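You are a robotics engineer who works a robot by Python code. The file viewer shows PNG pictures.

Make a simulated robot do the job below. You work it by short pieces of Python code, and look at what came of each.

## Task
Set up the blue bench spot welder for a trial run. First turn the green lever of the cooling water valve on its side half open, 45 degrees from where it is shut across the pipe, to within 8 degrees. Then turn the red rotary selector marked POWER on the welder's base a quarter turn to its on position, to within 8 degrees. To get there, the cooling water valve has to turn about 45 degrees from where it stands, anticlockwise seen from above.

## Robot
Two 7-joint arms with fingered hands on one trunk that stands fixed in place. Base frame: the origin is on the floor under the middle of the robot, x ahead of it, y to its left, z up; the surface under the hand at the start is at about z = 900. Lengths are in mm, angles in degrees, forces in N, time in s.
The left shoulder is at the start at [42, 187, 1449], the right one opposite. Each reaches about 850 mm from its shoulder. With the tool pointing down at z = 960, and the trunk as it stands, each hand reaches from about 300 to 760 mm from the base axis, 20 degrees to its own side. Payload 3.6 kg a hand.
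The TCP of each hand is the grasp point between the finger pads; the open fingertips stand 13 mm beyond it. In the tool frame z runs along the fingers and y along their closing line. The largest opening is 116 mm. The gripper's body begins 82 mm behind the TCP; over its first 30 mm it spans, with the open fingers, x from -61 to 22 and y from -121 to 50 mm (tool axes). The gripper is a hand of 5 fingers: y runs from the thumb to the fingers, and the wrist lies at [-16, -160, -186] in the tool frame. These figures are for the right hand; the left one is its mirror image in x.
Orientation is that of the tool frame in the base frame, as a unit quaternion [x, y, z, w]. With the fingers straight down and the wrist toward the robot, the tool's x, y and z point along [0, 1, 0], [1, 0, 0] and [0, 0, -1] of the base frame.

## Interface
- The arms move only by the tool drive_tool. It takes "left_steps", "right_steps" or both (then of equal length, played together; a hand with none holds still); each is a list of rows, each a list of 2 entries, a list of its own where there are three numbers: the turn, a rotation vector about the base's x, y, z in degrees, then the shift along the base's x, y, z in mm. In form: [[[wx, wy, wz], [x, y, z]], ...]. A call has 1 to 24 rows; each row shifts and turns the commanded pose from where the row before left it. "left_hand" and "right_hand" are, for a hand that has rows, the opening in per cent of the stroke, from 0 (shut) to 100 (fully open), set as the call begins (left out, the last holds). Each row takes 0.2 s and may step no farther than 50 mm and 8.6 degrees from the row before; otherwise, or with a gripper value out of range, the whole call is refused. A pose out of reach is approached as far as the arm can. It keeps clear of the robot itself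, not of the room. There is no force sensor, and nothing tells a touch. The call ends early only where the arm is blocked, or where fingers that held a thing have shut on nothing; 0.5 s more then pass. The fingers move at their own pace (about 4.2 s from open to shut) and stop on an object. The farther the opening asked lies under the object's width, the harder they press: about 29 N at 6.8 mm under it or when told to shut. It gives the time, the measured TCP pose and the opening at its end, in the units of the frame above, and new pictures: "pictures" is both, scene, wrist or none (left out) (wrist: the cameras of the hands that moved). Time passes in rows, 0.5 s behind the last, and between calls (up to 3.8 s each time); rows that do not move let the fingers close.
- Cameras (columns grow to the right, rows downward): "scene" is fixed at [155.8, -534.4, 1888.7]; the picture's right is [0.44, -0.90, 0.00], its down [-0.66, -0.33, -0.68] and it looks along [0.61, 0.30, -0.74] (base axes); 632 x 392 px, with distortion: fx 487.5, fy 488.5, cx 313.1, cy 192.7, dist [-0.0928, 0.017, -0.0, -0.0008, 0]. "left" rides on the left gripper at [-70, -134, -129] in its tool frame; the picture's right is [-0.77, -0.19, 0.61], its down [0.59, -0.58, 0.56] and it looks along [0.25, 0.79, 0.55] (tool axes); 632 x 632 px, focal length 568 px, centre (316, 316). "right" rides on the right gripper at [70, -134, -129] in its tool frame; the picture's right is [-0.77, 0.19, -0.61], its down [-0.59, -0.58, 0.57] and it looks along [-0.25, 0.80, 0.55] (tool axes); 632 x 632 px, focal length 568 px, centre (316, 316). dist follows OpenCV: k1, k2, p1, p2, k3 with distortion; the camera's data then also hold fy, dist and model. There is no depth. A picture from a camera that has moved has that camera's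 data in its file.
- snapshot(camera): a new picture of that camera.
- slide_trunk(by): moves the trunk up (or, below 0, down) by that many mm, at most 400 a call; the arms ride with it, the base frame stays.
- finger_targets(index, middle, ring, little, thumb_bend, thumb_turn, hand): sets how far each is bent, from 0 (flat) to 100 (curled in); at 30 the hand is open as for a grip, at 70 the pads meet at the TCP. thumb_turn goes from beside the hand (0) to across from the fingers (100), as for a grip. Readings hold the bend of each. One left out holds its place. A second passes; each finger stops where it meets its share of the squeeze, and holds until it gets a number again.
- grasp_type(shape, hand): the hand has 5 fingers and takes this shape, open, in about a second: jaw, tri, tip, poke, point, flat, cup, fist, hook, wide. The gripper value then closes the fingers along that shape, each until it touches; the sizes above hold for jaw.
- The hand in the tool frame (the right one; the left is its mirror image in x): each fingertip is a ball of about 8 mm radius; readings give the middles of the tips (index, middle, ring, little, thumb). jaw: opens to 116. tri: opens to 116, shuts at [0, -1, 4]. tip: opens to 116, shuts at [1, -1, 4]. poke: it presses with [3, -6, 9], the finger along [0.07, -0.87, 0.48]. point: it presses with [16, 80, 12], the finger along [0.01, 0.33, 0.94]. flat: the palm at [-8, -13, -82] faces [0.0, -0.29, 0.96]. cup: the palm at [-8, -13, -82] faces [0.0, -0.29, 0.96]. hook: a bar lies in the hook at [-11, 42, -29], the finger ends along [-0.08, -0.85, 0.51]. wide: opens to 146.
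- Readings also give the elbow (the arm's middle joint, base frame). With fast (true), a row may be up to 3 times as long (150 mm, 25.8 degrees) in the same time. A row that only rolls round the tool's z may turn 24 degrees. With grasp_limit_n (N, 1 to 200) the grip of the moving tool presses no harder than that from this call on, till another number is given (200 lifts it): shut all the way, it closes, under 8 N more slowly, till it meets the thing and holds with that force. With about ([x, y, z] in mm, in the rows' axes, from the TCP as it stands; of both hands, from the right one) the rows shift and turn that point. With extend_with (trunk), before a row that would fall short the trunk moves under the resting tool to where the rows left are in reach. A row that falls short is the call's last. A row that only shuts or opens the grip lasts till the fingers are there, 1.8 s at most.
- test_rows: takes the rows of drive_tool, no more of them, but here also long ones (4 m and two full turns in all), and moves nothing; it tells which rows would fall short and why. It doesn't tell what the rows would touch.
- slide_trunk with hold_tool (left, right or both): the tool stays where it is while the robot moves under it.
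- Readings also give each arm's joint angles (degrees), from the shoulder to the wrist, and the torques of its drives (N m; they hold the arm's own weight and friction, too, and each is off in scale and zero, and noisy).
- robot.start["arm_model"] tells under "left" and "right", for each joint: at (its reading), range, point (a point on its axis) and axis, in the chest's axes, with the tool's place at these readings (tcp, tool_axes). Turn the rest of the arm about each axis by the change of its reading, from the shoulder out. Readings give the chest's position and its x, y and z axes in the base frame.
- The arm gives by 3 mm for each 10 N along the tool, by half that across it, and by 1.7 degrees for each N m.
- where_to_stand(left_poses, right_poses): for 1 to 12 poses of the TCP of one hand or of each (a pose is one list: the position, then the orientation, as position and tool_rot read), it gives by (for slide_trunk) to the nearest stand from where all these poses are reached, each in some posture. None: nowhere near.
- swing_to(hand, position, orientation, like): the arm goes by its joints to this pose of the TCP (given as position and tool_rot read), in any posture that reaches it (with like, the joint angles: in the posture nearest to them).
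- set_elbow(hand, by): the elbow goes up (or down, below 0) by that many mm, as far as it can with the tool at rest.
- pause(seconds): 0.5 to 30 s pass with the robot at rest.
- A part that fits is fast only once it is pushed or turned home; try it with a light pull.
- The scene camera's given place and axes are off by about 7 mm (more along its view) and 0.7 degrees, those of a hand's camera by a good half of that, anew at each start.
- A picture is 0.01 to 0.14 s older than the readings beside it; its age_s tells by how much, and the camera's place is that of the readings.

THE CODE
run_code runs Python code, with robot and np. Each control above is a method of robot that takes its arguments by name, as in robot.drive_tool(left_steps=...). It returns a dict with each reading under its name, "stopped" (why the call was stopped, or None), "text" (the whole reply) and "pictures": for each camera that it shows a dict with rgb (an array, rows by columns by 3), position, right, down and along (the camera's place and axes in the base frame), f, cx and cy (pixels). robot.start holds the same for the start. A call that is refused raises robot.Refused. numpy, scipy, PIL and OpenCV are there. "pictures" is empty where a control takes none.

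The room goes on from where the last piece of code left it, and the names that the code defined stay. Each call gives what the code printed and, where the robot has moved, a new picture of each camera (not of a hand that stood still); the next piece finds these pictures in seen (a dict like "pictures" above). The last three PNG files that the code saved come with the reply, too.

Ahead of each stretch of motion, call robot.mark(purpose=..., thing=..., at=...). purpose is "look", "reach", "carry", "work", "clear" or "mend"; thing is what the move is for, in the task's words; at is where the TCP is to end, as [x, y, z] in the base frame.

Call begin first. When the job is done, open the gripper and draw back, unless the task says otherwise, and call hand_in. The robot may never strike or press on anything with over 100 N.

Request:
begin()

```text
The code runs in /workdir/runs/start0.
clock: 0.0
left_position: [533.4, -37.0, 1442.1]
left_tool_rot: [0.707, 0.708, 0.001, 0.0]
left_gripper_width: 116.0
left_shape: jaw
left_bend: [30.0, 30.0, 30.0, 30.0, 30.0, 98.0]
left_fingertips: [[-8.8, 66.2, 4.7], [10.2, 65.6, 5.3], [27.9, 66.2, 1.0], [43.8, 66.4, -19.9], [-0.3, -66.7, 4.2]]
left_joint angles: [90.9, 31.1, -43.9, 100.2, 49.0, -109.0, 69.1]
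left_joint torques: [16.92, 4.78, 7.16, -0.46, -1.34, 0.49, 0.26]
left_elbow: [346.8, 232.7, 1488.5]
right_position: [409.2, -423.8, 1435.0]
right_tool_rot: [0.707, 0.707, 0.001, 0.0]
right_gripper_width: 115.8
right_shape: jaw
right_bend: [30.0, 30.0, 30.0, 30.0, 30.0, 98.0]
right_fingertips: [[9.1, 65.6, 4.7], [-10.2, 66.3, 5.9], [-28.9, 66.2, 0.1], [-43.9, 65.9, -20.6], [0.1, -67.4, 3.9]]
right_joint angles: [4.0, 84.1, 41.2, 111.6, 84.0, -88.6, 18.5]
right_joint torques: [5.96, 13.42, 7.32, 0.09, -0.36, 1.51, 0.06]
right_elbow: [50.0, -503.1, 1418.8]
trunk travel left (down, up): [-622.0, 141.0]
chest position: [1.5, 0.6, 1429.0]
chest axes: [[1.0, 0.0002, -0.0055], [-0.0002, 1.0, 0.0004], [0.0055, -0.0004, 1.0]]
at 0 s; pictures: scene, right, left
```

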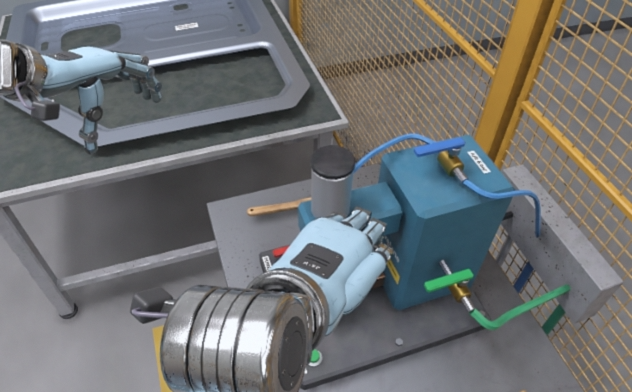

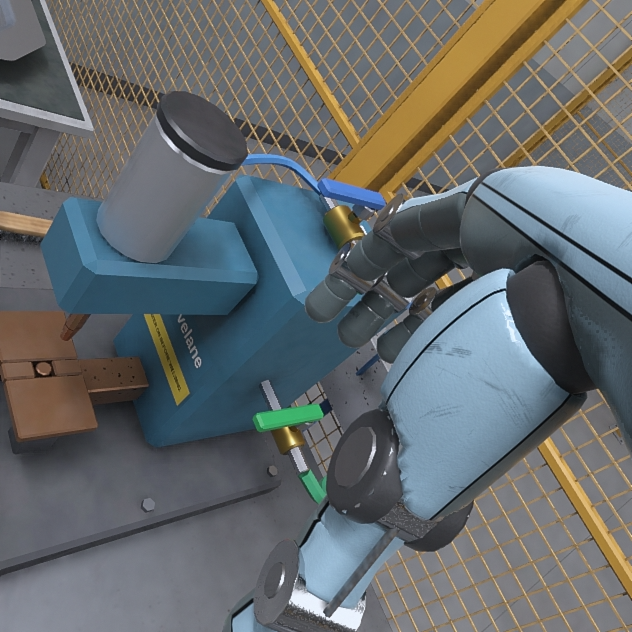

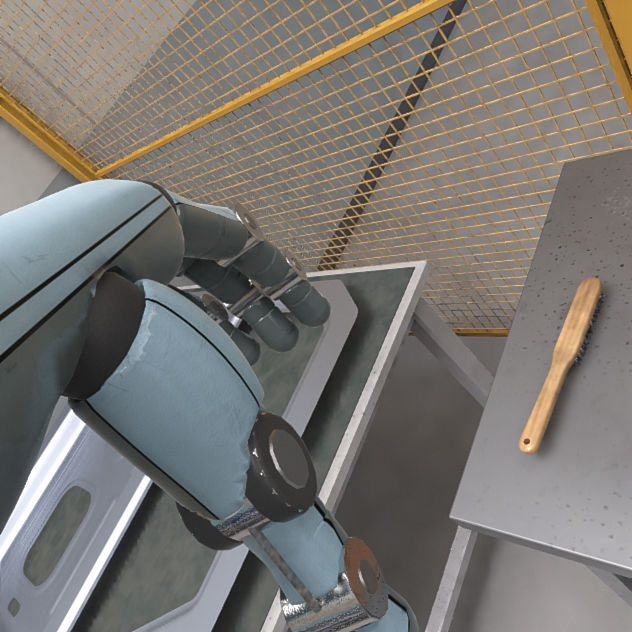

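```python
from PIL import Image
import cv2, json
s=robot.start
print(s.keys())
for k,p in s['pictures'].items():
    print(k,{a:b for a,b in p.items() if a!='rgb'})
print(s['arm_model'])
def save(p,name,box=None,sc=4):
    im=Image.fromarray(np.asarray(p['rgb']).astype(np.uint8))
    if box: im=im.crop(box)
    im=im.resize((int(im.width*sc),int(im.height*sc)),Image.BICUBIC)
    im.save(name)
P0=s['pictures']
save(P0['scene'],'a.png',(200,110,632,392),3)
save(P0['right'],'b.png',(200,330,400,530),5)
save(P0['scene'],'c.png',(400,230,530,350),8)
```

```text
dict_keys(['stopped', 'text', 'clock', 'left_position', 'left_tool_rot', 'left_gripper_width', 'left_shape', 'left_bend', 'left_fingertips', 'left_joint angles', 'left_joint torques', 'left_elbow', 'right_position', 'right_tool_rot', 'right_gripper_width', 'right_shape', 'right_bend', 'right_fingertips', 'right_joint angles', 'right_joint torques', 'right_elbow', 'trunk travel left (down, up)', 'chest position', 'chest axes', 'pictures', 'arm_model'])
scene {'position': array([ 155.8, -534.4, 1888.7]), 'right': array([ 0.4449, -0.8956,  0.    ]), 'down': array([-0.6596, -0.3276, -0.6765]), 'along': array([ 0.6058,  0.301 , -0.7365]), 'f': 487.5, 'cx': 313.1, 'cy': 192.7, 'fy': 488.5, 'dist': array([-0.0928,  0.017 , -0.    , -0.0008,  0.    ]), 'model': 'radial', 'age_s': 0.114}
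right {'position': array([ 274.2, -356.1, 1562.3]), 'right': array([ 0.1878, -0.7692,  0.6108]), 'down': array([-0.5765, -0.5898, -0.5656]), 'along': array([ 0.7952, -0.2459, -0.5542]), 'f': 567.6, 'cx': 316.0, 'cy': 316.0, 'age_s': 0.116}
left {'position': array([ 399.5, -106.4, 1570.4]), 'right': array([-0.1862, -0.7687, -0.6119]), 'down': array([-0.5774,  0.5895, -0.5649]), 'along': array([ 0.795 ,  0.2482, -0.5537]), 'f': 567.6, 'cx': 316.0, 'cy': 316.0, 'age_s': 0.107}
{'left': {'at': [90.86, 31.15, -43.9, 100.21, 49.04, -109.01, 69.08], 'range': [[-66.0, 170.0], [-23.0, 147.0], [-147.0, 147.0], [2.0, 144.0], [-164.0, 164.0], [-115.0, 115.0], [-172.0, 172.0]], 'point': [[19.7, 125.1, 0.1], [39.8, 187.1, 19.6], [130.6, 208.3, 27.5], [347.1, 232.7, 60.5], [374.0, 153.4, 108.8], [370.5, -19.5, 200.7], [411.6, -19.5, 164.1]], 'axis': [[0.0001, -0.9554, -0.2952], [-0.0152, -0.2951, 0.9553], [-0.9704, -0.2262, -0.0853], [0.1844, -0.4643, -0.8663], [0.0181, 0.8829, -0.4693], [-0.6212, -0.3578, -0.6972], [-0.7466, 0.0, 0.6653]], 'slides': [False, False, False, False, False, False, False], 'tcp': [531.6, -35.8, 15.2], 'tool_axes': [[-0.0005, 1.0, -0.0006], [1.0, 0.0005, 0.0052], [0.0052, -0.0006, -1.0]]}, 'right': {'at': [3.96, 84.07, 41.22, 111.63, 84.01, -88.61, 18.49], 'range': [[-66.0, 170.0], [-23.0, 147.0], [-147.0, 147.0], [2.0, 144.0], [-164.0, 164.0], [-115.0, 115.0], [-172.0, 172.0]], 'point': [[19.7, -124.1, 0.2], [21.0, -192.1, 0.2], [23.6, -285.2, -9.3], [50.2, -503.9, -11.1], [118.3, -502.2, 57.5], [245.3, -440.0, 193.0], [286.4, -440.0, 156.5]], 'axis': [[-0.0001, -0.9552, 0.2959], [-0.9976, -0.0205, -0.0663], [0.0272, -0.9944, -0.102], [-0.7054, -0.0914, 0.7029], [0.6484, 0.3174, 0.6919], [0.2112, -0.9483, 0.2371], [0.7469, 0.0001, -0.665]], 'slides': [False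, False, False, False, False, False, False], 'tcp': [406.4, -423.8, 7.6], 'tool_axes': [[-0.0003, 1.0, -0.0003], [1.0, 0.0003, 0.0056], [0.0056, -0.0003, -1.0]]}}
at 0 s; pictures: a.png, b.png, c.png
```

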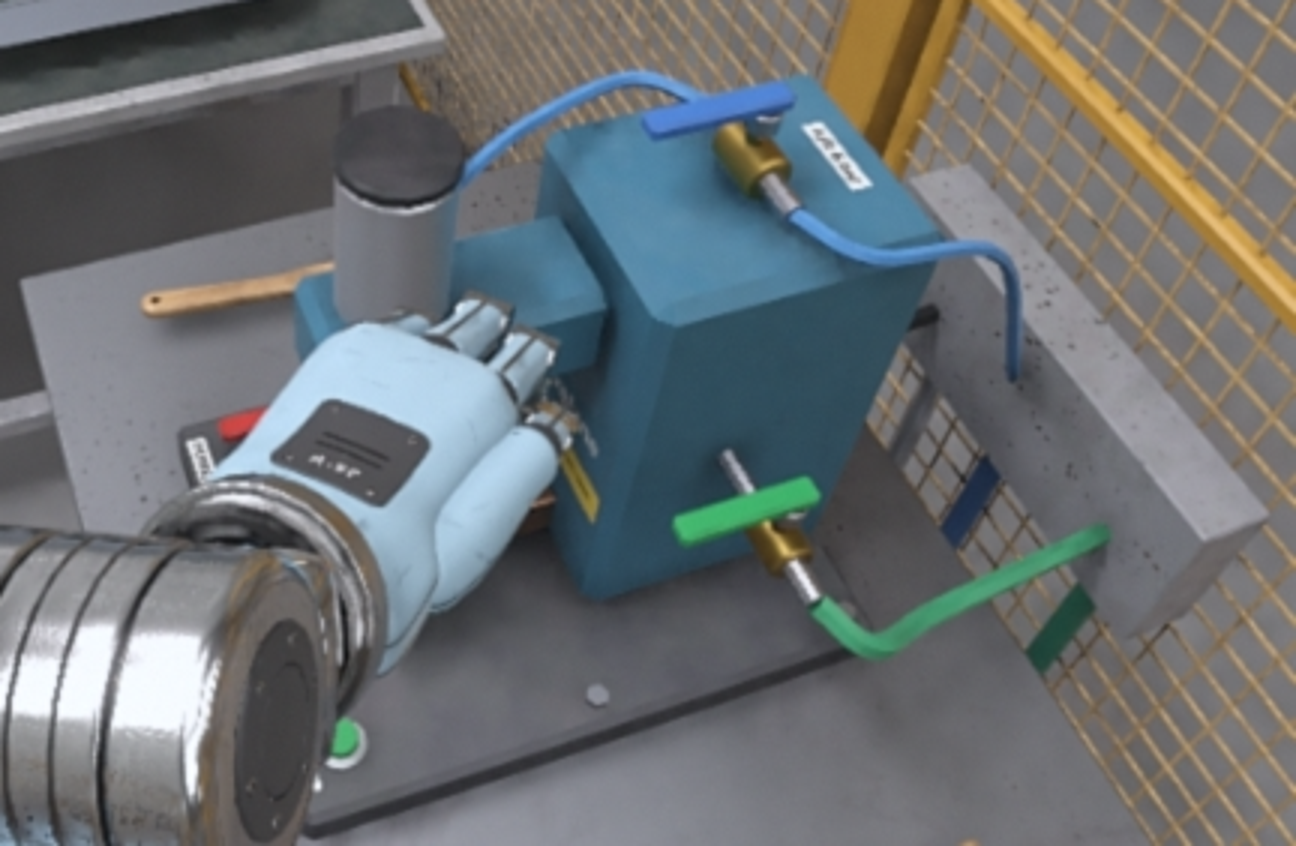

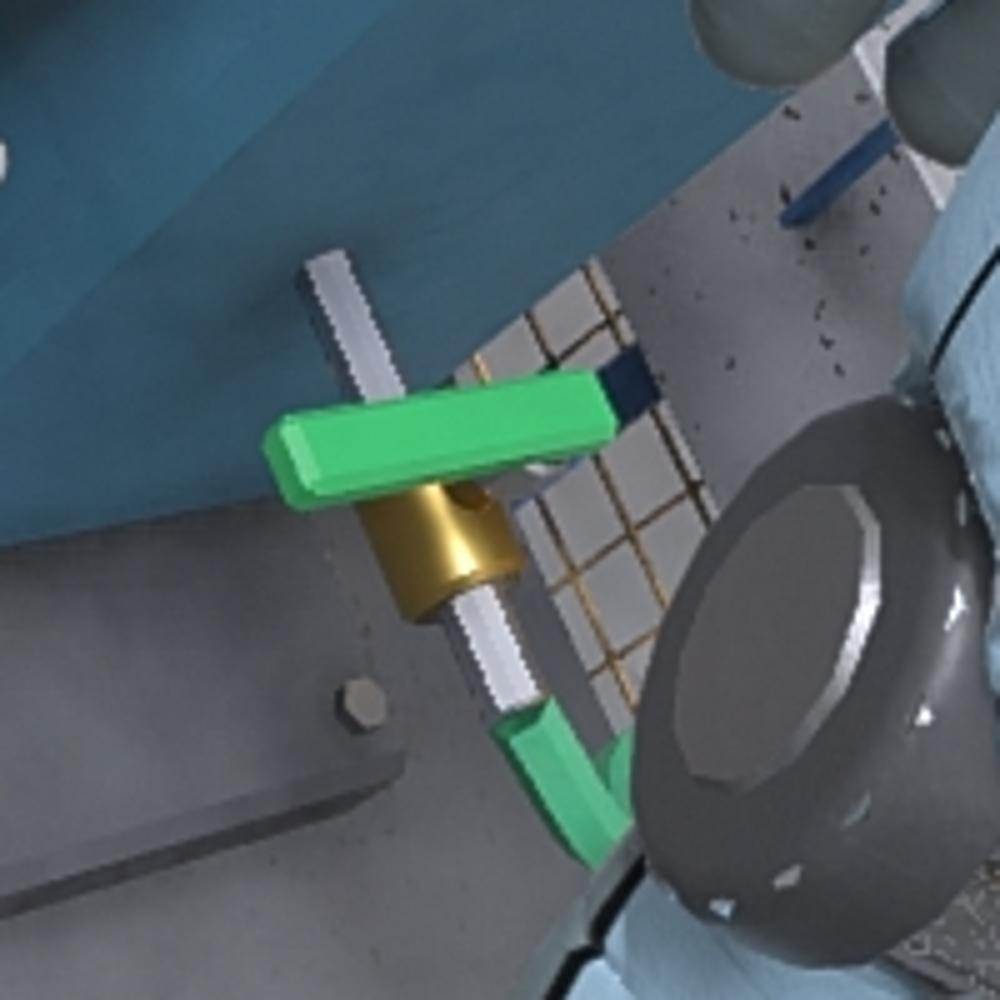

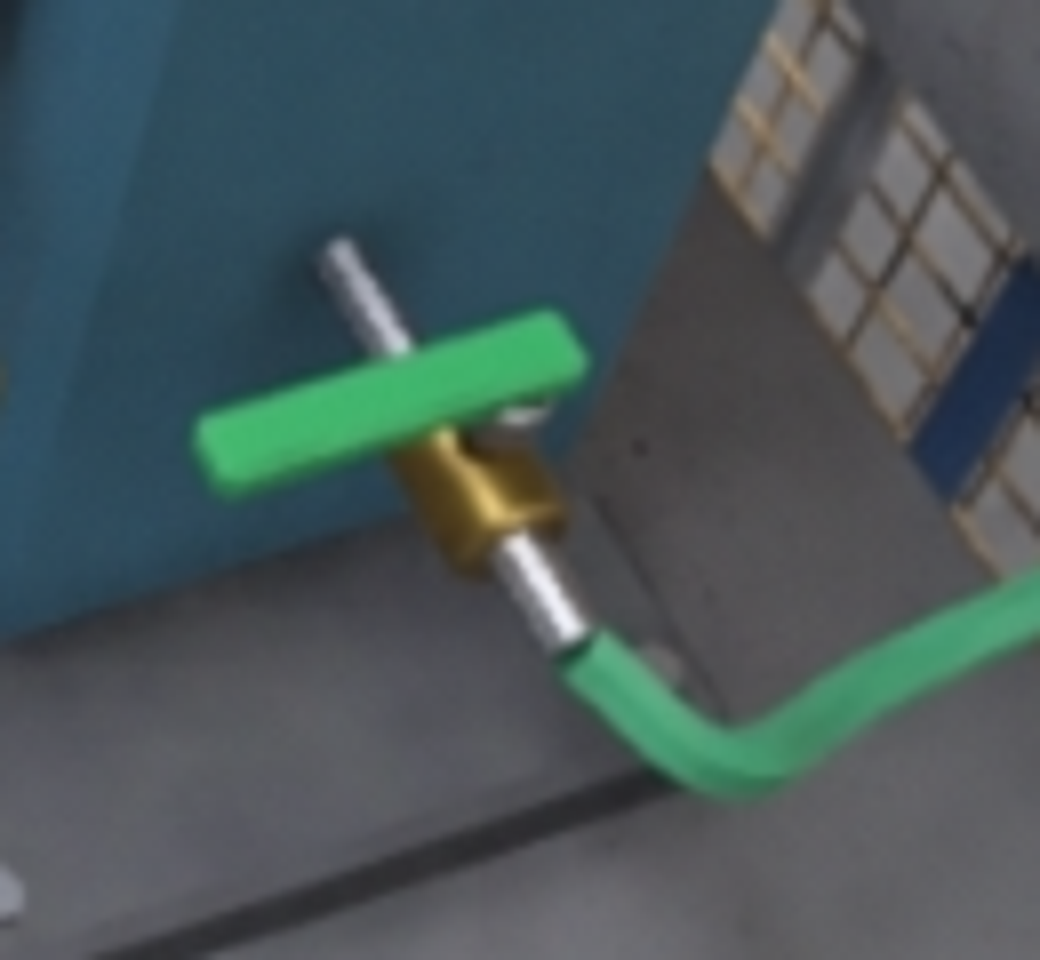

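```python
from scipy.spatial.transform import Rotation as R
from scipy.optimize import least_squares
np.set_printoptions(precision=1,suppress=True,linewidth=160)
def ray(p,u,v):
    fy=p.get('fy',p['f'])
    x=(u-p['cx'])/p['f']; y=(v-p['cy'])/fy
    if 'dist' in p:
        K=np.array([[p['f'],0,p['cx']],[0,fy,p['cy']],[0,0,1.]])
        x,y=cv2.undistortPoints(np.array([[[u,v]]],float),K,np.array(p['dist'],float))[0,0]
    d=x*np.array(p['right'])+y*np.array(p['down'])+np.array(p['along'])
    return np.array(p['position'],float),d/np.linalg.norm(d)
def proj(p,X):
    X=np.atleast_2d(np.array(X,float))-np.array(p['position'])
    c=np.stack([X@p['right'],X@p['down'],X@p['along']],1)
    x=c[:,0]/c[:,2];y=c[:,1]/c[:,2]
    if 'dist' in p:
        k1,k2,p1,p2,k3=p['dist'];r2=x*x+y*y;s_=1+k1*r2+k2*r2*r2+k3*r2**3
        x,y=x*s_+2*p1*x*y+p2*(r2+2*x*x),y*s_+p1*(r2+2*y*y)+2*p2*x*y
    return np.stack([p['cx']+p['f']*x,p['cy']+p.get('fy',p['f'])*y],1)
def tri(*obs):
    A=np.zeros((3,3));b=np.zeros(3);rs=[]
    for p,u,v in obs:
        o,d=ray(p,u,v);M=np.eye(3)-np.outer(d,d);A+=M;b+=M@o;rs.append((o,M))
    X=np.linalg.solve(A,b)
    return X,[round(float(np.linalg.norm(M@(X-o))),1) for o,M in rs]
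def onz(p,u,v,z):
    o,d=ray(p,u,v);return o+d*(z-o[2])/d[2]
S,Rr,L=P0['scene'],P0['right'],P0['left']
sc=lambda x,y:(S,400+x/8,230+y/8)
rb=lambda x,y:(Rr,200+x/5,330+y/5)
sa=lambda x,y:(S,200+x/3,110+y/3)
pts={'lever tip':(sc(212,446),rb(298,452)),'lever tail':(sc(568,338),rb(603,400)),'pipe root':(sc(335,248),rb(322,262)),
'pipe end':(sc(575,648),rb(522,712)),'bolt far':(sc(658,665),rb(363,703)),'bolt near':(sa(597,693),(Rr,149,504)),
'body corner bottom':(sa(598,601),(Rr,155,447)),'cyl top':(sa(398,152),(Rr,203,128)),'blue lever tip':(sa(648,123),(Rr,322,186)),
'valve end':(sc(512,540),rb(470,592)),'body top corner':(sa(668,318),(Rr,300,295))}
for k,v in pts.items(): print(k,*tri(*v))
print('brush end',tri(sa(155,305),(L,527,441)))
print('table corner',tri(sa(22,279),(L,451,517)))
save(Rr,'a.png',None,2)
save(S,'b.png',None,2)
```

```text
lever tip [ 645.4 -510.7 1163.1] [0.9, 0.9]
lever tail [ 708.  -573.9 1162.7] [1.6, 1.6]
pipe root [ 744.9 -519.  1113.7] [0.8, 0.8]
pipe end [ 663.3 -599.  1115.7] [1.6, 1.6]
bolt far [ 770.1 -633.9  959.7] [1.7, 1.7]
bolt near [ 626.6 -494.6  969.2] [0.9, 0.9]
body corner bottom [ 695.7 -470.6  965.6] [1.8, 1.8]
cyl top [ 665.9 -314.5 1360.1] [1.0, 1.0]
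blue lever tip [ 771.2 -420.6 1337.9] [1.1, 1.1]
valve end [ 683.9 -578.9 1115.6] [1.3, 1.3]
body top corner [ 702.7 -465.4 1268.8] [3.0, 3.0]
brush end (array([799.6, -44.1, 958.3]), [3.8, 3.8])
table corner (array([785.5,  87.6, 934.1]), [0.4, 0.4])
at 0 s; pictures: a.png, b.png
```

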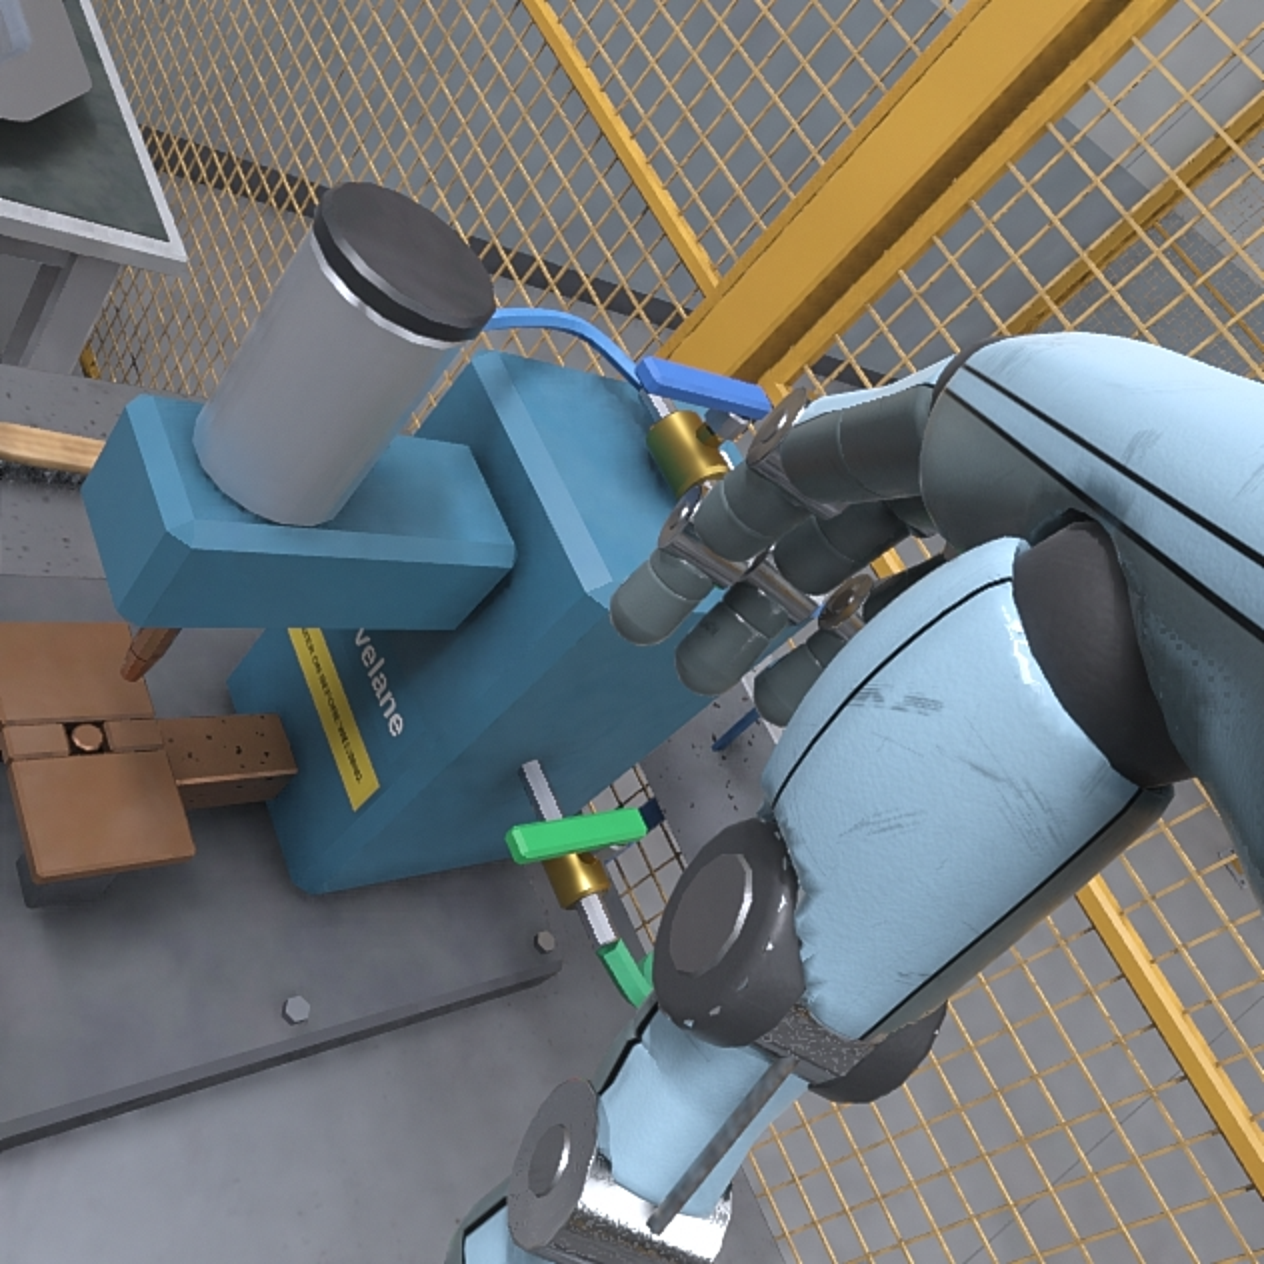

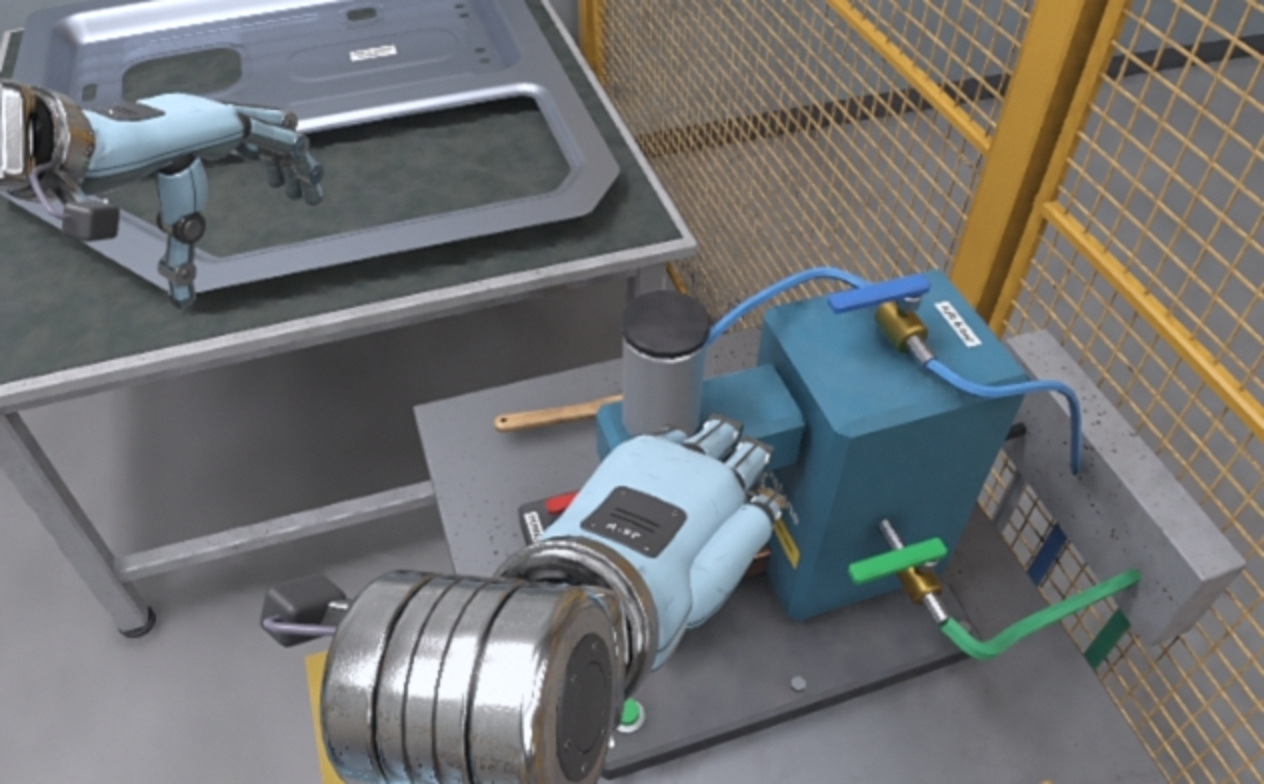

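```python
def ab(X):
    X=np.array(X,float);return np.array([(X[0]-X[1])/2**.5,(X[0]+X[1])/2**.5,X[2]])
def xyz(a,b,z): return np.array([(a+b)/2**.5,(b-a)/2**.5,z])
for k,v in pts.items(): print(k,ab(tri(*v)[0]))
for z in (960,975,990):
    print(z,'sel',onz(*sa(225,425),z),ab(onz(*sa(225,425),z)),'base FL',ab(onz(*sa(180,428),z)),'base FR',ab(onz(*sa(310,825),z)),'base BR',ab(onz(*sa(860,640),z)),'green btn',ab(onz(*sa(343,738),z)))
# lower electrode lies under the cylinder
for z in range(1020,1130,20): print(z,ab(onz(Rr,43.5,368.5,z)))
for z in range(1200,1290,20): print(z,[ab(onz(Rr,u/2,v/2,z)) for u,v in((190,525),(140,397),(512,541),(470,447))])
save(S,'a.png',(245,225,315,285),14)
save(S,'b.png',(400,125,510,205),9)
```

```text
lever tip [ 817.5   95.3 1163.1]
lever tail [ 906.4   94.9 1162.7]
pipe root [ 893.7  159.7 1113.7]
pipe end [ 892.6   45.4 1115.7]
bolt far [992.8  96.3 959.7]
bolt near [792.9  93.4 969.2]
body corner bottom [824.7 159.2 965.6]
cyl top [ 693.2  248.4 1360.1]
blue lever tip [ 842.7  247.9 1337.9]
valve end [ 893.    74.3 1115.6]
body top corner [ 826.   167.8 1268.8]
960 sel [ 713.3 -158.2  960. ] [616.2 392.5 960. ] base FL [582.3 400.8 960. ] base FR [582.7  72.6 960. ] base BR [987.9  70.3 960. ] green btn [621.6 121.6 960. ]
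975 sel [ 704.3 -164.3  975. ] [614.2 381.8 975. ] base FL [580.8 390.  975. ] base FR [581.2  67.1 975. ] base BR [979.9  64.9 975. ] green btn [619.4 115.3 975. ]
990 sel [ 695.3 -170.3  990. ] [612.1 371.2 990. ] base FL [579.2 379.2 990. ] base FR [579.7  61.6 990. ] base BR [971.8  59.4 990. ] green btn [617.2 109.1 990. ]
1020 [ 694.1  249.2 1020. ]
1040 [ 684.9  237.9 1040. ]
1060 [ 675.8  226.5 1060. ]
1080 [ 666.6  215.2 1080. ]
1100 [ 657.5  203.9 1100. ]
1120 [ 648.3  192.5 1120. ]
1200 [array([ 677.1,  249.2, 1200. ]), array([ 673.3,  322.7, 1200. ]), array([ 865.1,  256.7, 1200. ]), array([ 866.6,  325.7, 1200. ])]
1220 [array([ 664.3,  232.3, 1220. ]), array([ 660.7,  301.7, 1220. ]), array([ 842. ,  239.4, 1220. ]), array([ 843.4,  304.5, 1220. ])]
1240 [array([ 651.5,  215.3, 1240. ]), array([ 648.2,  280.7, 1240. ]), array([ 818.8,  222. , 1240. ]), array([ 820.1,  283.3, 1240. ])]
1260 [array([ 638.8,  198.4, 1260. ]), array([ 635.6,  259.7, 1260. ]), array([ 795.7,  204.6, 1260. ]), array([ 796.9,  262.2, 1260. ])]
1280 [array([ 626. ,  181.4, 1280. ]), array([ 623. ,  238.7, 1280. ]), array([ 772.5,  187.2, 1280. ]), array([ 773.7,  241. , 1280. ])]
at 0 s; pictures: a.png, b.png
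```

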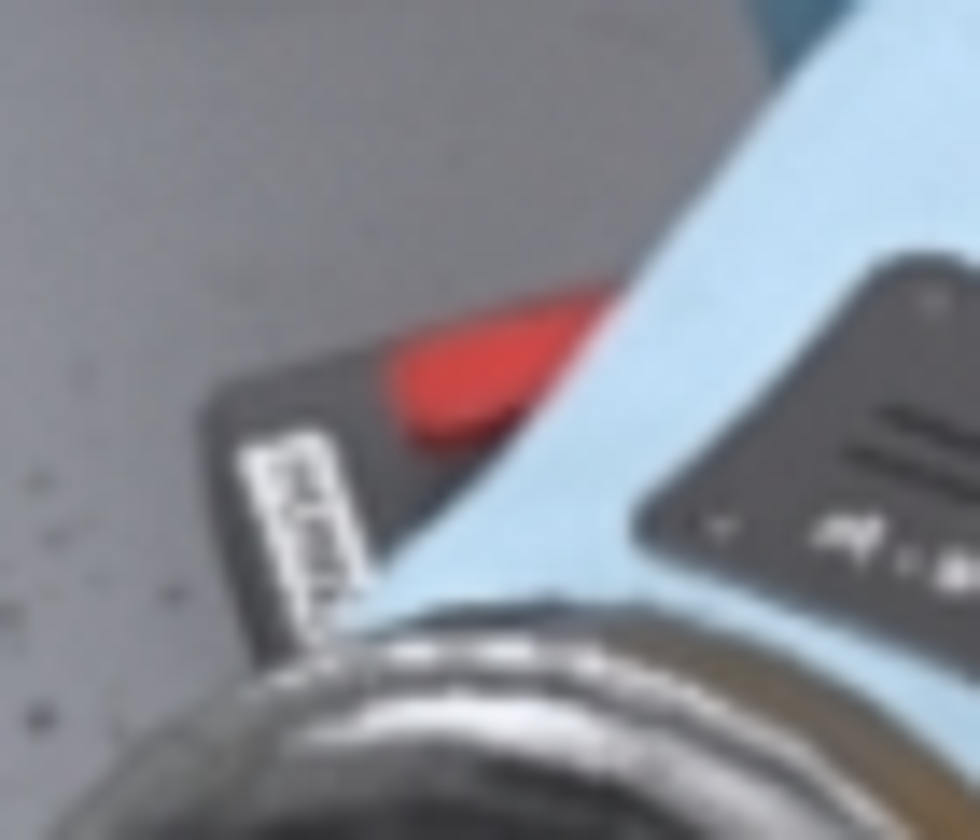

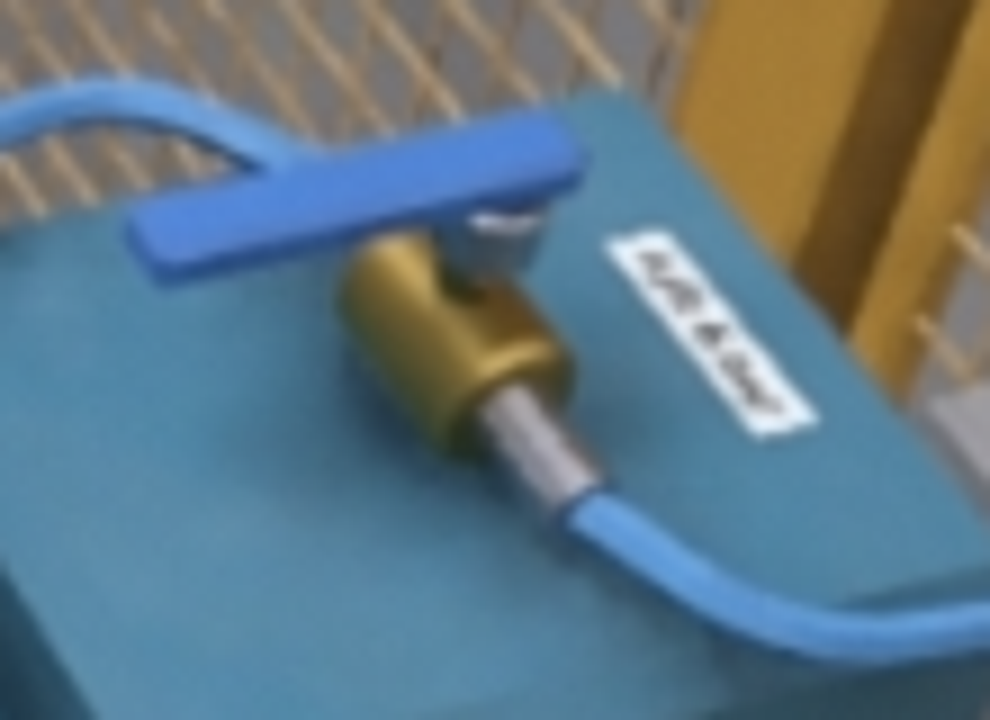

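```python
R0=R.from_matrix(np.array([[0,1,0],[1,0,0],[0,0,-1.]]).T)
def ori(az,pitch=0,roll=0): return R.from_euler('ZYX',[az,pitch,roll],degrees=True)*R0
def rows_from(poses):
    out=[]
    for (p0,r0),(p1,r1) in zip(poses[:-1],poses[1:]):
        out.append([[float(x) for x in (r1*r0.inv()).as_rotvec(degrees=True)],[float(x) for x in (np.array(p1)-np.array(p0))]])
    return out
def ease(n):
    t=np.linspace(0,1,n+1); return 0.35*t+0.65*(3*t*t-2*t**3)
def path(p0,r0,p1,r1,n,ctrl=()):
    from math import comb
    C=[np.array(p0,float)]+[np.array(c,float) for c in ctrl]+[np.array(p1,float)];m=len(C)-1
    rv=(r1*r0.inv()).as_rotvec()
    return [(sum(comb(m,i)*t**i*(1-t)**(m-i)*C[i] for i in range(m+1)),R.from_rotvec(rv*t)*r0) for t in ease(n)]
def mx(rows): return max(np.linalg.norm(r[0]) for r in rows),max(np.linalg.norm(r[1]) for r in rows)
pR=np.array(s['right_position']);rR=R.from_quat(s['right_tool_rot'])
pL=np.array(s['left_position']);rL=R.from_quat(s['left_tool_rot'])
tipT=np.array([16,77,4.])
rV=ori(-25,15)
piv=xyz(893,95,1150)
def tip_at(ang,r=62,off=19,z=1150):
    th=np.radians(135+ang);u=np.array([np.cos(th),np.sin(th),0]);n=np.array([np.sin(th),-np.cos(th),0])
    q=piv+r*u+off*n;q[2]=z;return q
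way=[tip_at(0,off=30,z=1215),tip_at(0,off=30),tip_at(0),tip_at(22),tip_at(48),tip_at(40,z=1230)]
poses=[(pR,rR)]+[(w-rV.apply(tipT),rV) for w in way]
for w,(p,r) in zip(way,poses[1:]): print('tip',ab(w),'tcp',p,'cam',ab(p+r.apply([70,-134,-129])),'wrist',p+r.apply([-16,-160,-186]))
print(robot.test_rows(right_steps=rows_from(poses))['text'])
```

```text
tip [ 831.  125. 1215.] tcp [ 602.8 -482.7 1238.8] cam [ 653.4  117.8 1398.1] wrist [ 499.6 -452.3 1459.9]
tip [ 831.  125. 1150.] tcp [ 602.8 -482.7 1173.8] cam [ 653.4  117.8 1333.1] wrist [ 499.6 -452.3 1394.9]
tip [ 831.  114. 1150.] tcp [ 595.  -490.5 1173.8] cam [ 653.4  106.8 1333.1] wrist [ 491.8 -460.  1394.9]
tip [ 828.4   89.4 1150. ] tcp [ 575.7 -506.1 1173.8] cam [ 650.8   82.2 1333.1] wrist [ 472.5 -475.6 1394.9]
tip [ 837.4   61.6 1150. ] tcp [ 562.5 -532.  1173.8] cam [ 659.8   54.4 1333.1] wrist [ 459.3 -501.6 1394.9]
tip [ 833.3   69.7 1230. ] tcp [ 565.3 -523.4 1253.8] cam [ 655.7   62.5 1413.1] wrist [ 462.1 -493.  1474.9]
every row is in reach
right fingertips at the last pose, as now bent (base frame): [[625.0, -542.0, 1231.0], [617.0, -559.0, 1231.0], [610.0, -576.0, 1236.0], [608.0, -593.0, 1255.0], [505.0, -496.0, 1267.0]]
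at 0 s; pictures: scene
```

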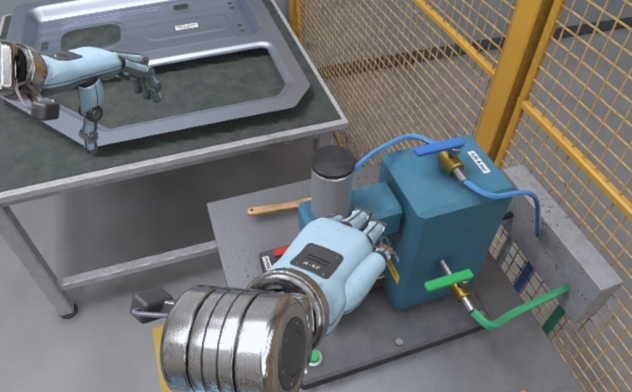

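```python
hov=xyz(826,123,1210)-rV.apply(tipT)
robot.mark(purpose="reach",thing="green lever of the cooling water valve",at=[float(x) for x in tip_at(0,off=30)-rV.apply(tipT)])
g=robot.grasp_type(shape='point',hand='right')
print(g['right_fingertips'],g['right_bend'])
ps=path(pR,rR,hov,rV,11,ctrl=[hov+np.array([-30,5,90])])
rows=rows_from(ps);print(mx(rows))
o=robot.drive_tool(right_steps=rows,pictures='both')
pR,rR=ps[-1]
print(o['text'])
P1=o['pictures'];o1=o
```

```text
[[14.8, 78.3, 4.9], [-10.3, -27.2, -50.7], [-25.6, -30.8, -53.2], [-38.6, -31.4, -59.3], [20.0, 31.9, -38.2]] [23.0, 98.0, 96.0, 96.0, 99.0, 84.0]
(np.float64(3.501176778597844), np.float64(36.35533111005691))
clock: 4.3
left_position: [533.6, -37.0, 1441.7]
left_tool_rot: [0.707, 0.708, 0.001, 0.0]
left_gripper_width: 116.0
left_shape: jaw
left_bend: [30.0, 30.0, 30.0, 30.0, 30.0, 98.0]
left_fingertips: [[-8.8, 66.2, 4.7], [10.2, 65.6, 5.3], [27.9, 66.2, 1.0], [43.8, 66.4, -19.9], [-0.3, -66.7, 4.2]]
left_joint angles: [90.8, 31.1, -43.9, 100.2, 49.0, -109.0, 69.1]
left_joint torques: [18.17, 4.2, 7.19, -0.89, -1.3, 0.63, 0.25]
left_elbow: [347.1, 229.9, 1488.5]
right_position: [598.0, -482.3, 1235.2]
right_tool_rot: [0.835, 0.534, -0.073, -0.111]
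right_gripper_width: 0.0
right_shape: point
right_bend: [23.0, 100.0, 100.0, 100.0, 100.0, 88.0]
right_fingertips: [[16.0, 77.0, 5.1], [-10.8, -27.1, -53.9], [-26.1, -31.0, -59.7], [-38.3, -32.0, -66.6], [18.3, 29.3, -36.9]]
right_joint angles: [48.7, 66.6, -25.1, 69.2, 55.7, -76.8, 28.8]
right_joint torques: [13.91, 12.46, 7.62, 3.1, -0.5, 1.17, 0.13]
right_elbow: [213.0, -445.7, 1385.4]
right joints allow a turn about the tool's z of: [60.0, -40.0]
trunk travel left (down, up): [-622.0, 141.0]
chest position: [1.8, 0.7, 1429.0]
chest axes: [[1.0, 0.0, -0.0057], [0.0, 1.0, 0.0003], [0.0057, -0.0003, 1.0]]
at 4 s; pictures: scene, right
```

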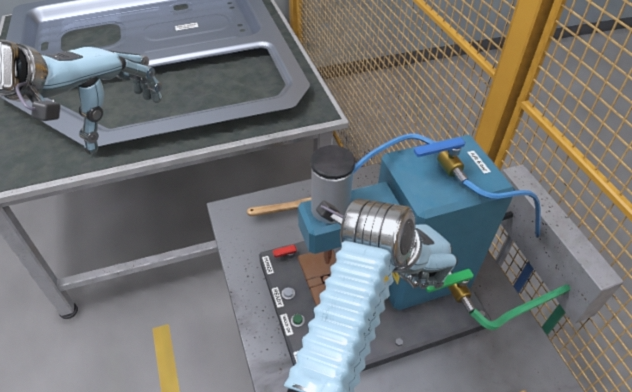

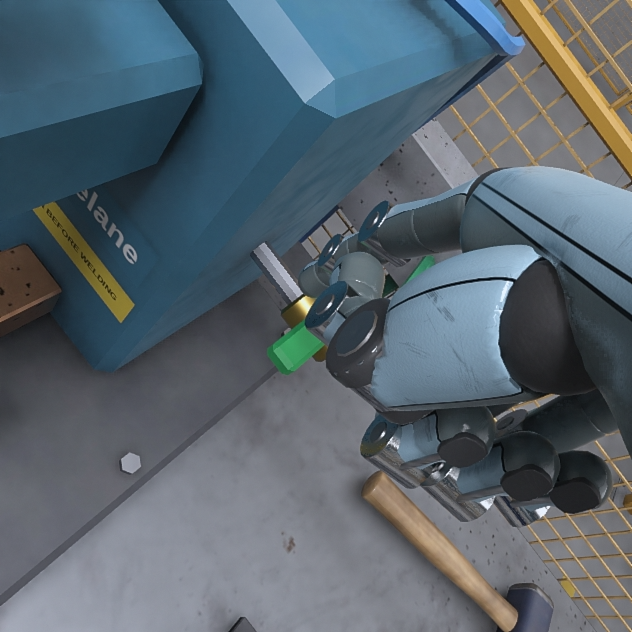

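```python
R1=P1['right'];S1=P1['scene']
save(R1,'a.png',(230,220,400,390),6)
save(S1,'b.png',(245,225,345,345),9)
save(R1,'c.png',(0,180,200,500),3)
for k in ('lever tip','pipe root','bolt near','body corner bottom','body top corner'):
    print(k,proj(R1,tri(*pts[k])[0]))
print(proj(R1,pR+rR.apply(tipT)))
```

```text
lever tip [[285.5 373.8]]
pipe root [[259.7 257.4]]
bolt near [[131.  478.9]]
body corner bottom [[110.2 384.4]]
body top corner [[325.1 113.7]]
[[312.6 281. ]]
at 4 s; pictures: a.png, b.png, c.png
```

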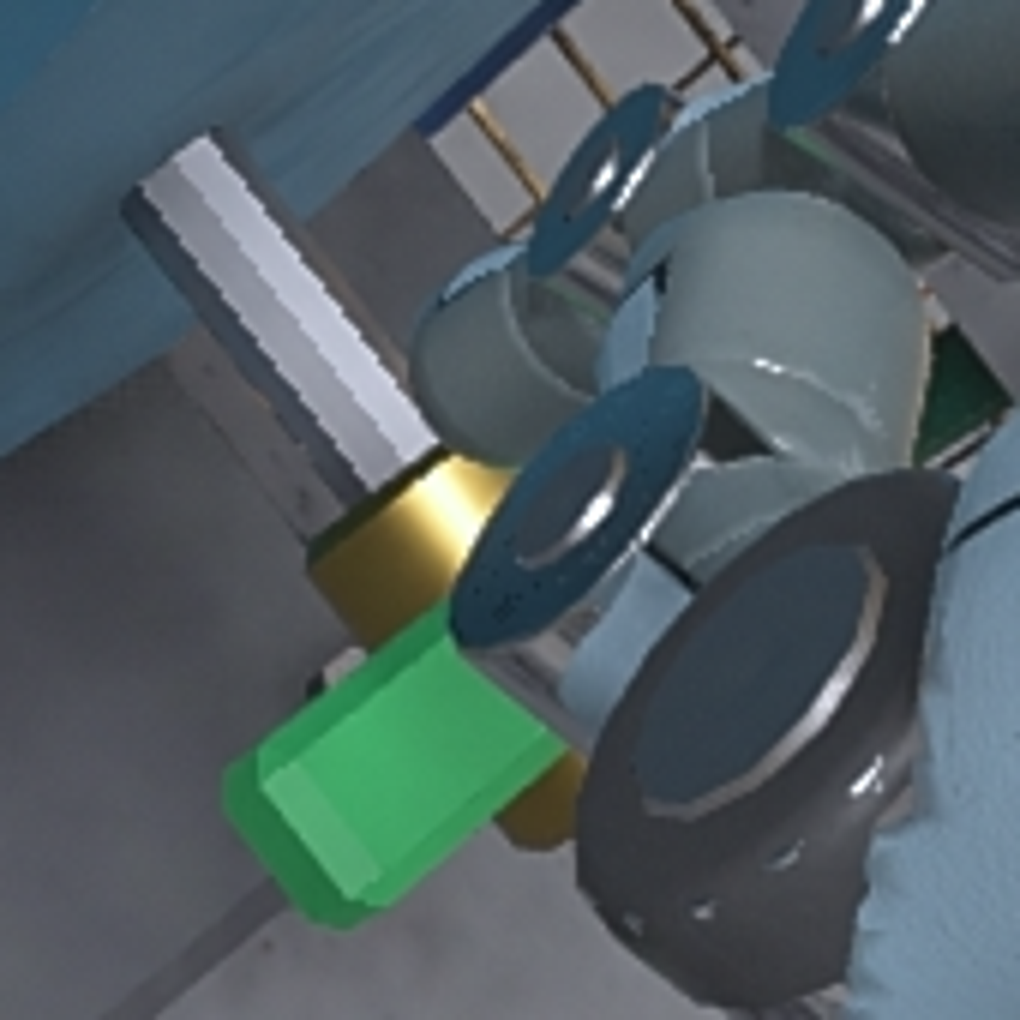

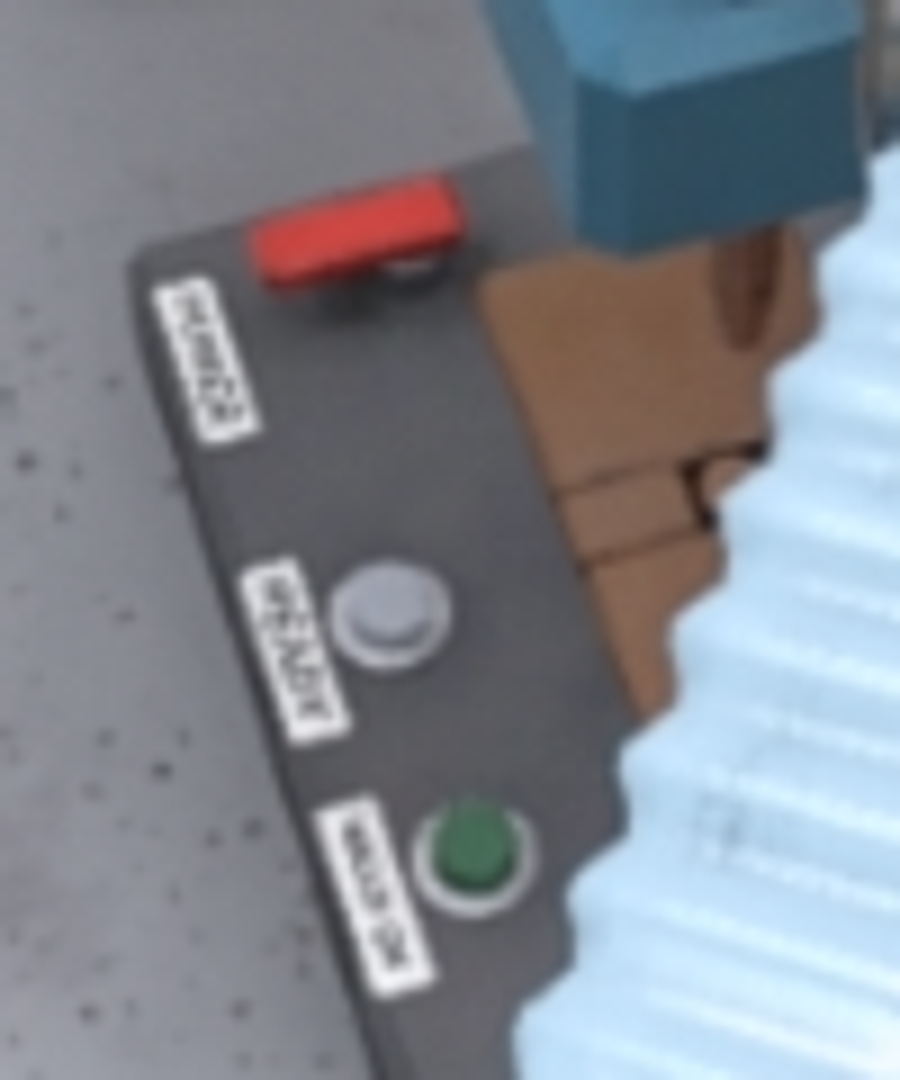

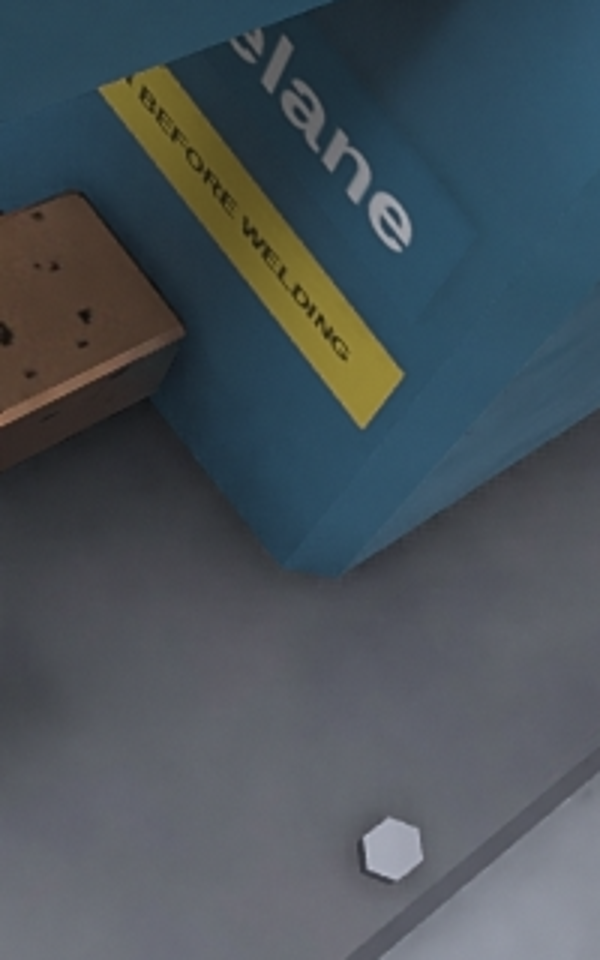

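```python
from PIL import ImageDraw
def mosaic(items,name,half=16,sc=8,cols=5):
    w=2*half*sc;rows=(len(items)+cols-1)//cols
    M=Image.new('RGB',(cols*w,rows*w))
    for i,(lab,p,u,v) in enumerate(items):
        u0=int(round(u))-half;v0=int(round(v))-half
        im=Image.fromarray(np.asarray(p['rgb']).astype(np.uint8)).crop((u0,v0,u0+2*half,v0+2*half)).resize((w,w),Image.BICUBIC)
        d=ImageDraw.Draw(im);x=(u-u0)*sc;y=(v-v0)*sc
        d.line([x-7,y,x+7,y],fill=(255,0,255));d.line([x,y-7,x,y+7],fill=(255,0,255))
        d.text((3,3),f'{lab} {u:.1f},{v:.1f}',fill=(255,255,0));d.rectangle([0,0,w-1,w-1],outline=(0,0,0))
        M.paste(im,((i%cols)*w,(i//cols)*w))
    M.save(name)
L0={'bolt':[(S,399.2,341.5),(Rr,148.6,504.3),(R1,131,463)],
'label1':[(S,399.7,278.2),(Rr,189.5,393.5),(R1,134.7,305)],
'label2':[(S,397,284.3),(Rr,178,405),(R1,121,323.5)],
'levertip':[(S,426.3,285.3),(Rr,259.6,420.2),(R1,283.3,358.5)],
'topcorner':[(S,424.3,218.7),(Rr,304,303.5),(R1,335,118)],
'topcorner2':[(S,420,217),(Rr,293,296.5),(R1,306,103)],
'topcorner3':[(S,423,213),(Rr,306,289.5),(R1,333,80)],
'copper':[(Rr,148.5,385.5),(R1,62,292)],
'piperoot':[(S,441.7,260.3),(Rr,264,381.5),(R1,258.5,247)],
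'armc':[(S,401.7,213),(Rr,257,283),(R1,202.5,82)],
'boltfar':[(S,482.3,313),(Rr,272.6,470.4)],
'cyltop':[(S,333,160.7),(Rr,203.5,128)]}
it=[(k,*o) for k,v in L0.items() for o in v]
mosaic(it[:18],'a.png',cols=6,half=14);mosaic(it[18:],'b.png',cols=5,half=14)
it=[]
for pp,oo,h in ((Rr,s,'right'),(R1,o1,'right'),(S,s,'left'),(L,s,'left')):
    T=np.array(oo[h+'_position'])+R.from_quat(oo[h+'_tool_rot']).apply(oo[h+'_fingertips'])
    for i,uv in enumerate(proj(pp,T)): it.append((h+str(i),pp,*uv))
mosaic(it,'c.png',half=30,sc=4)
```

```text
at 4 s; pictures: a.png, b.png, c.png
```

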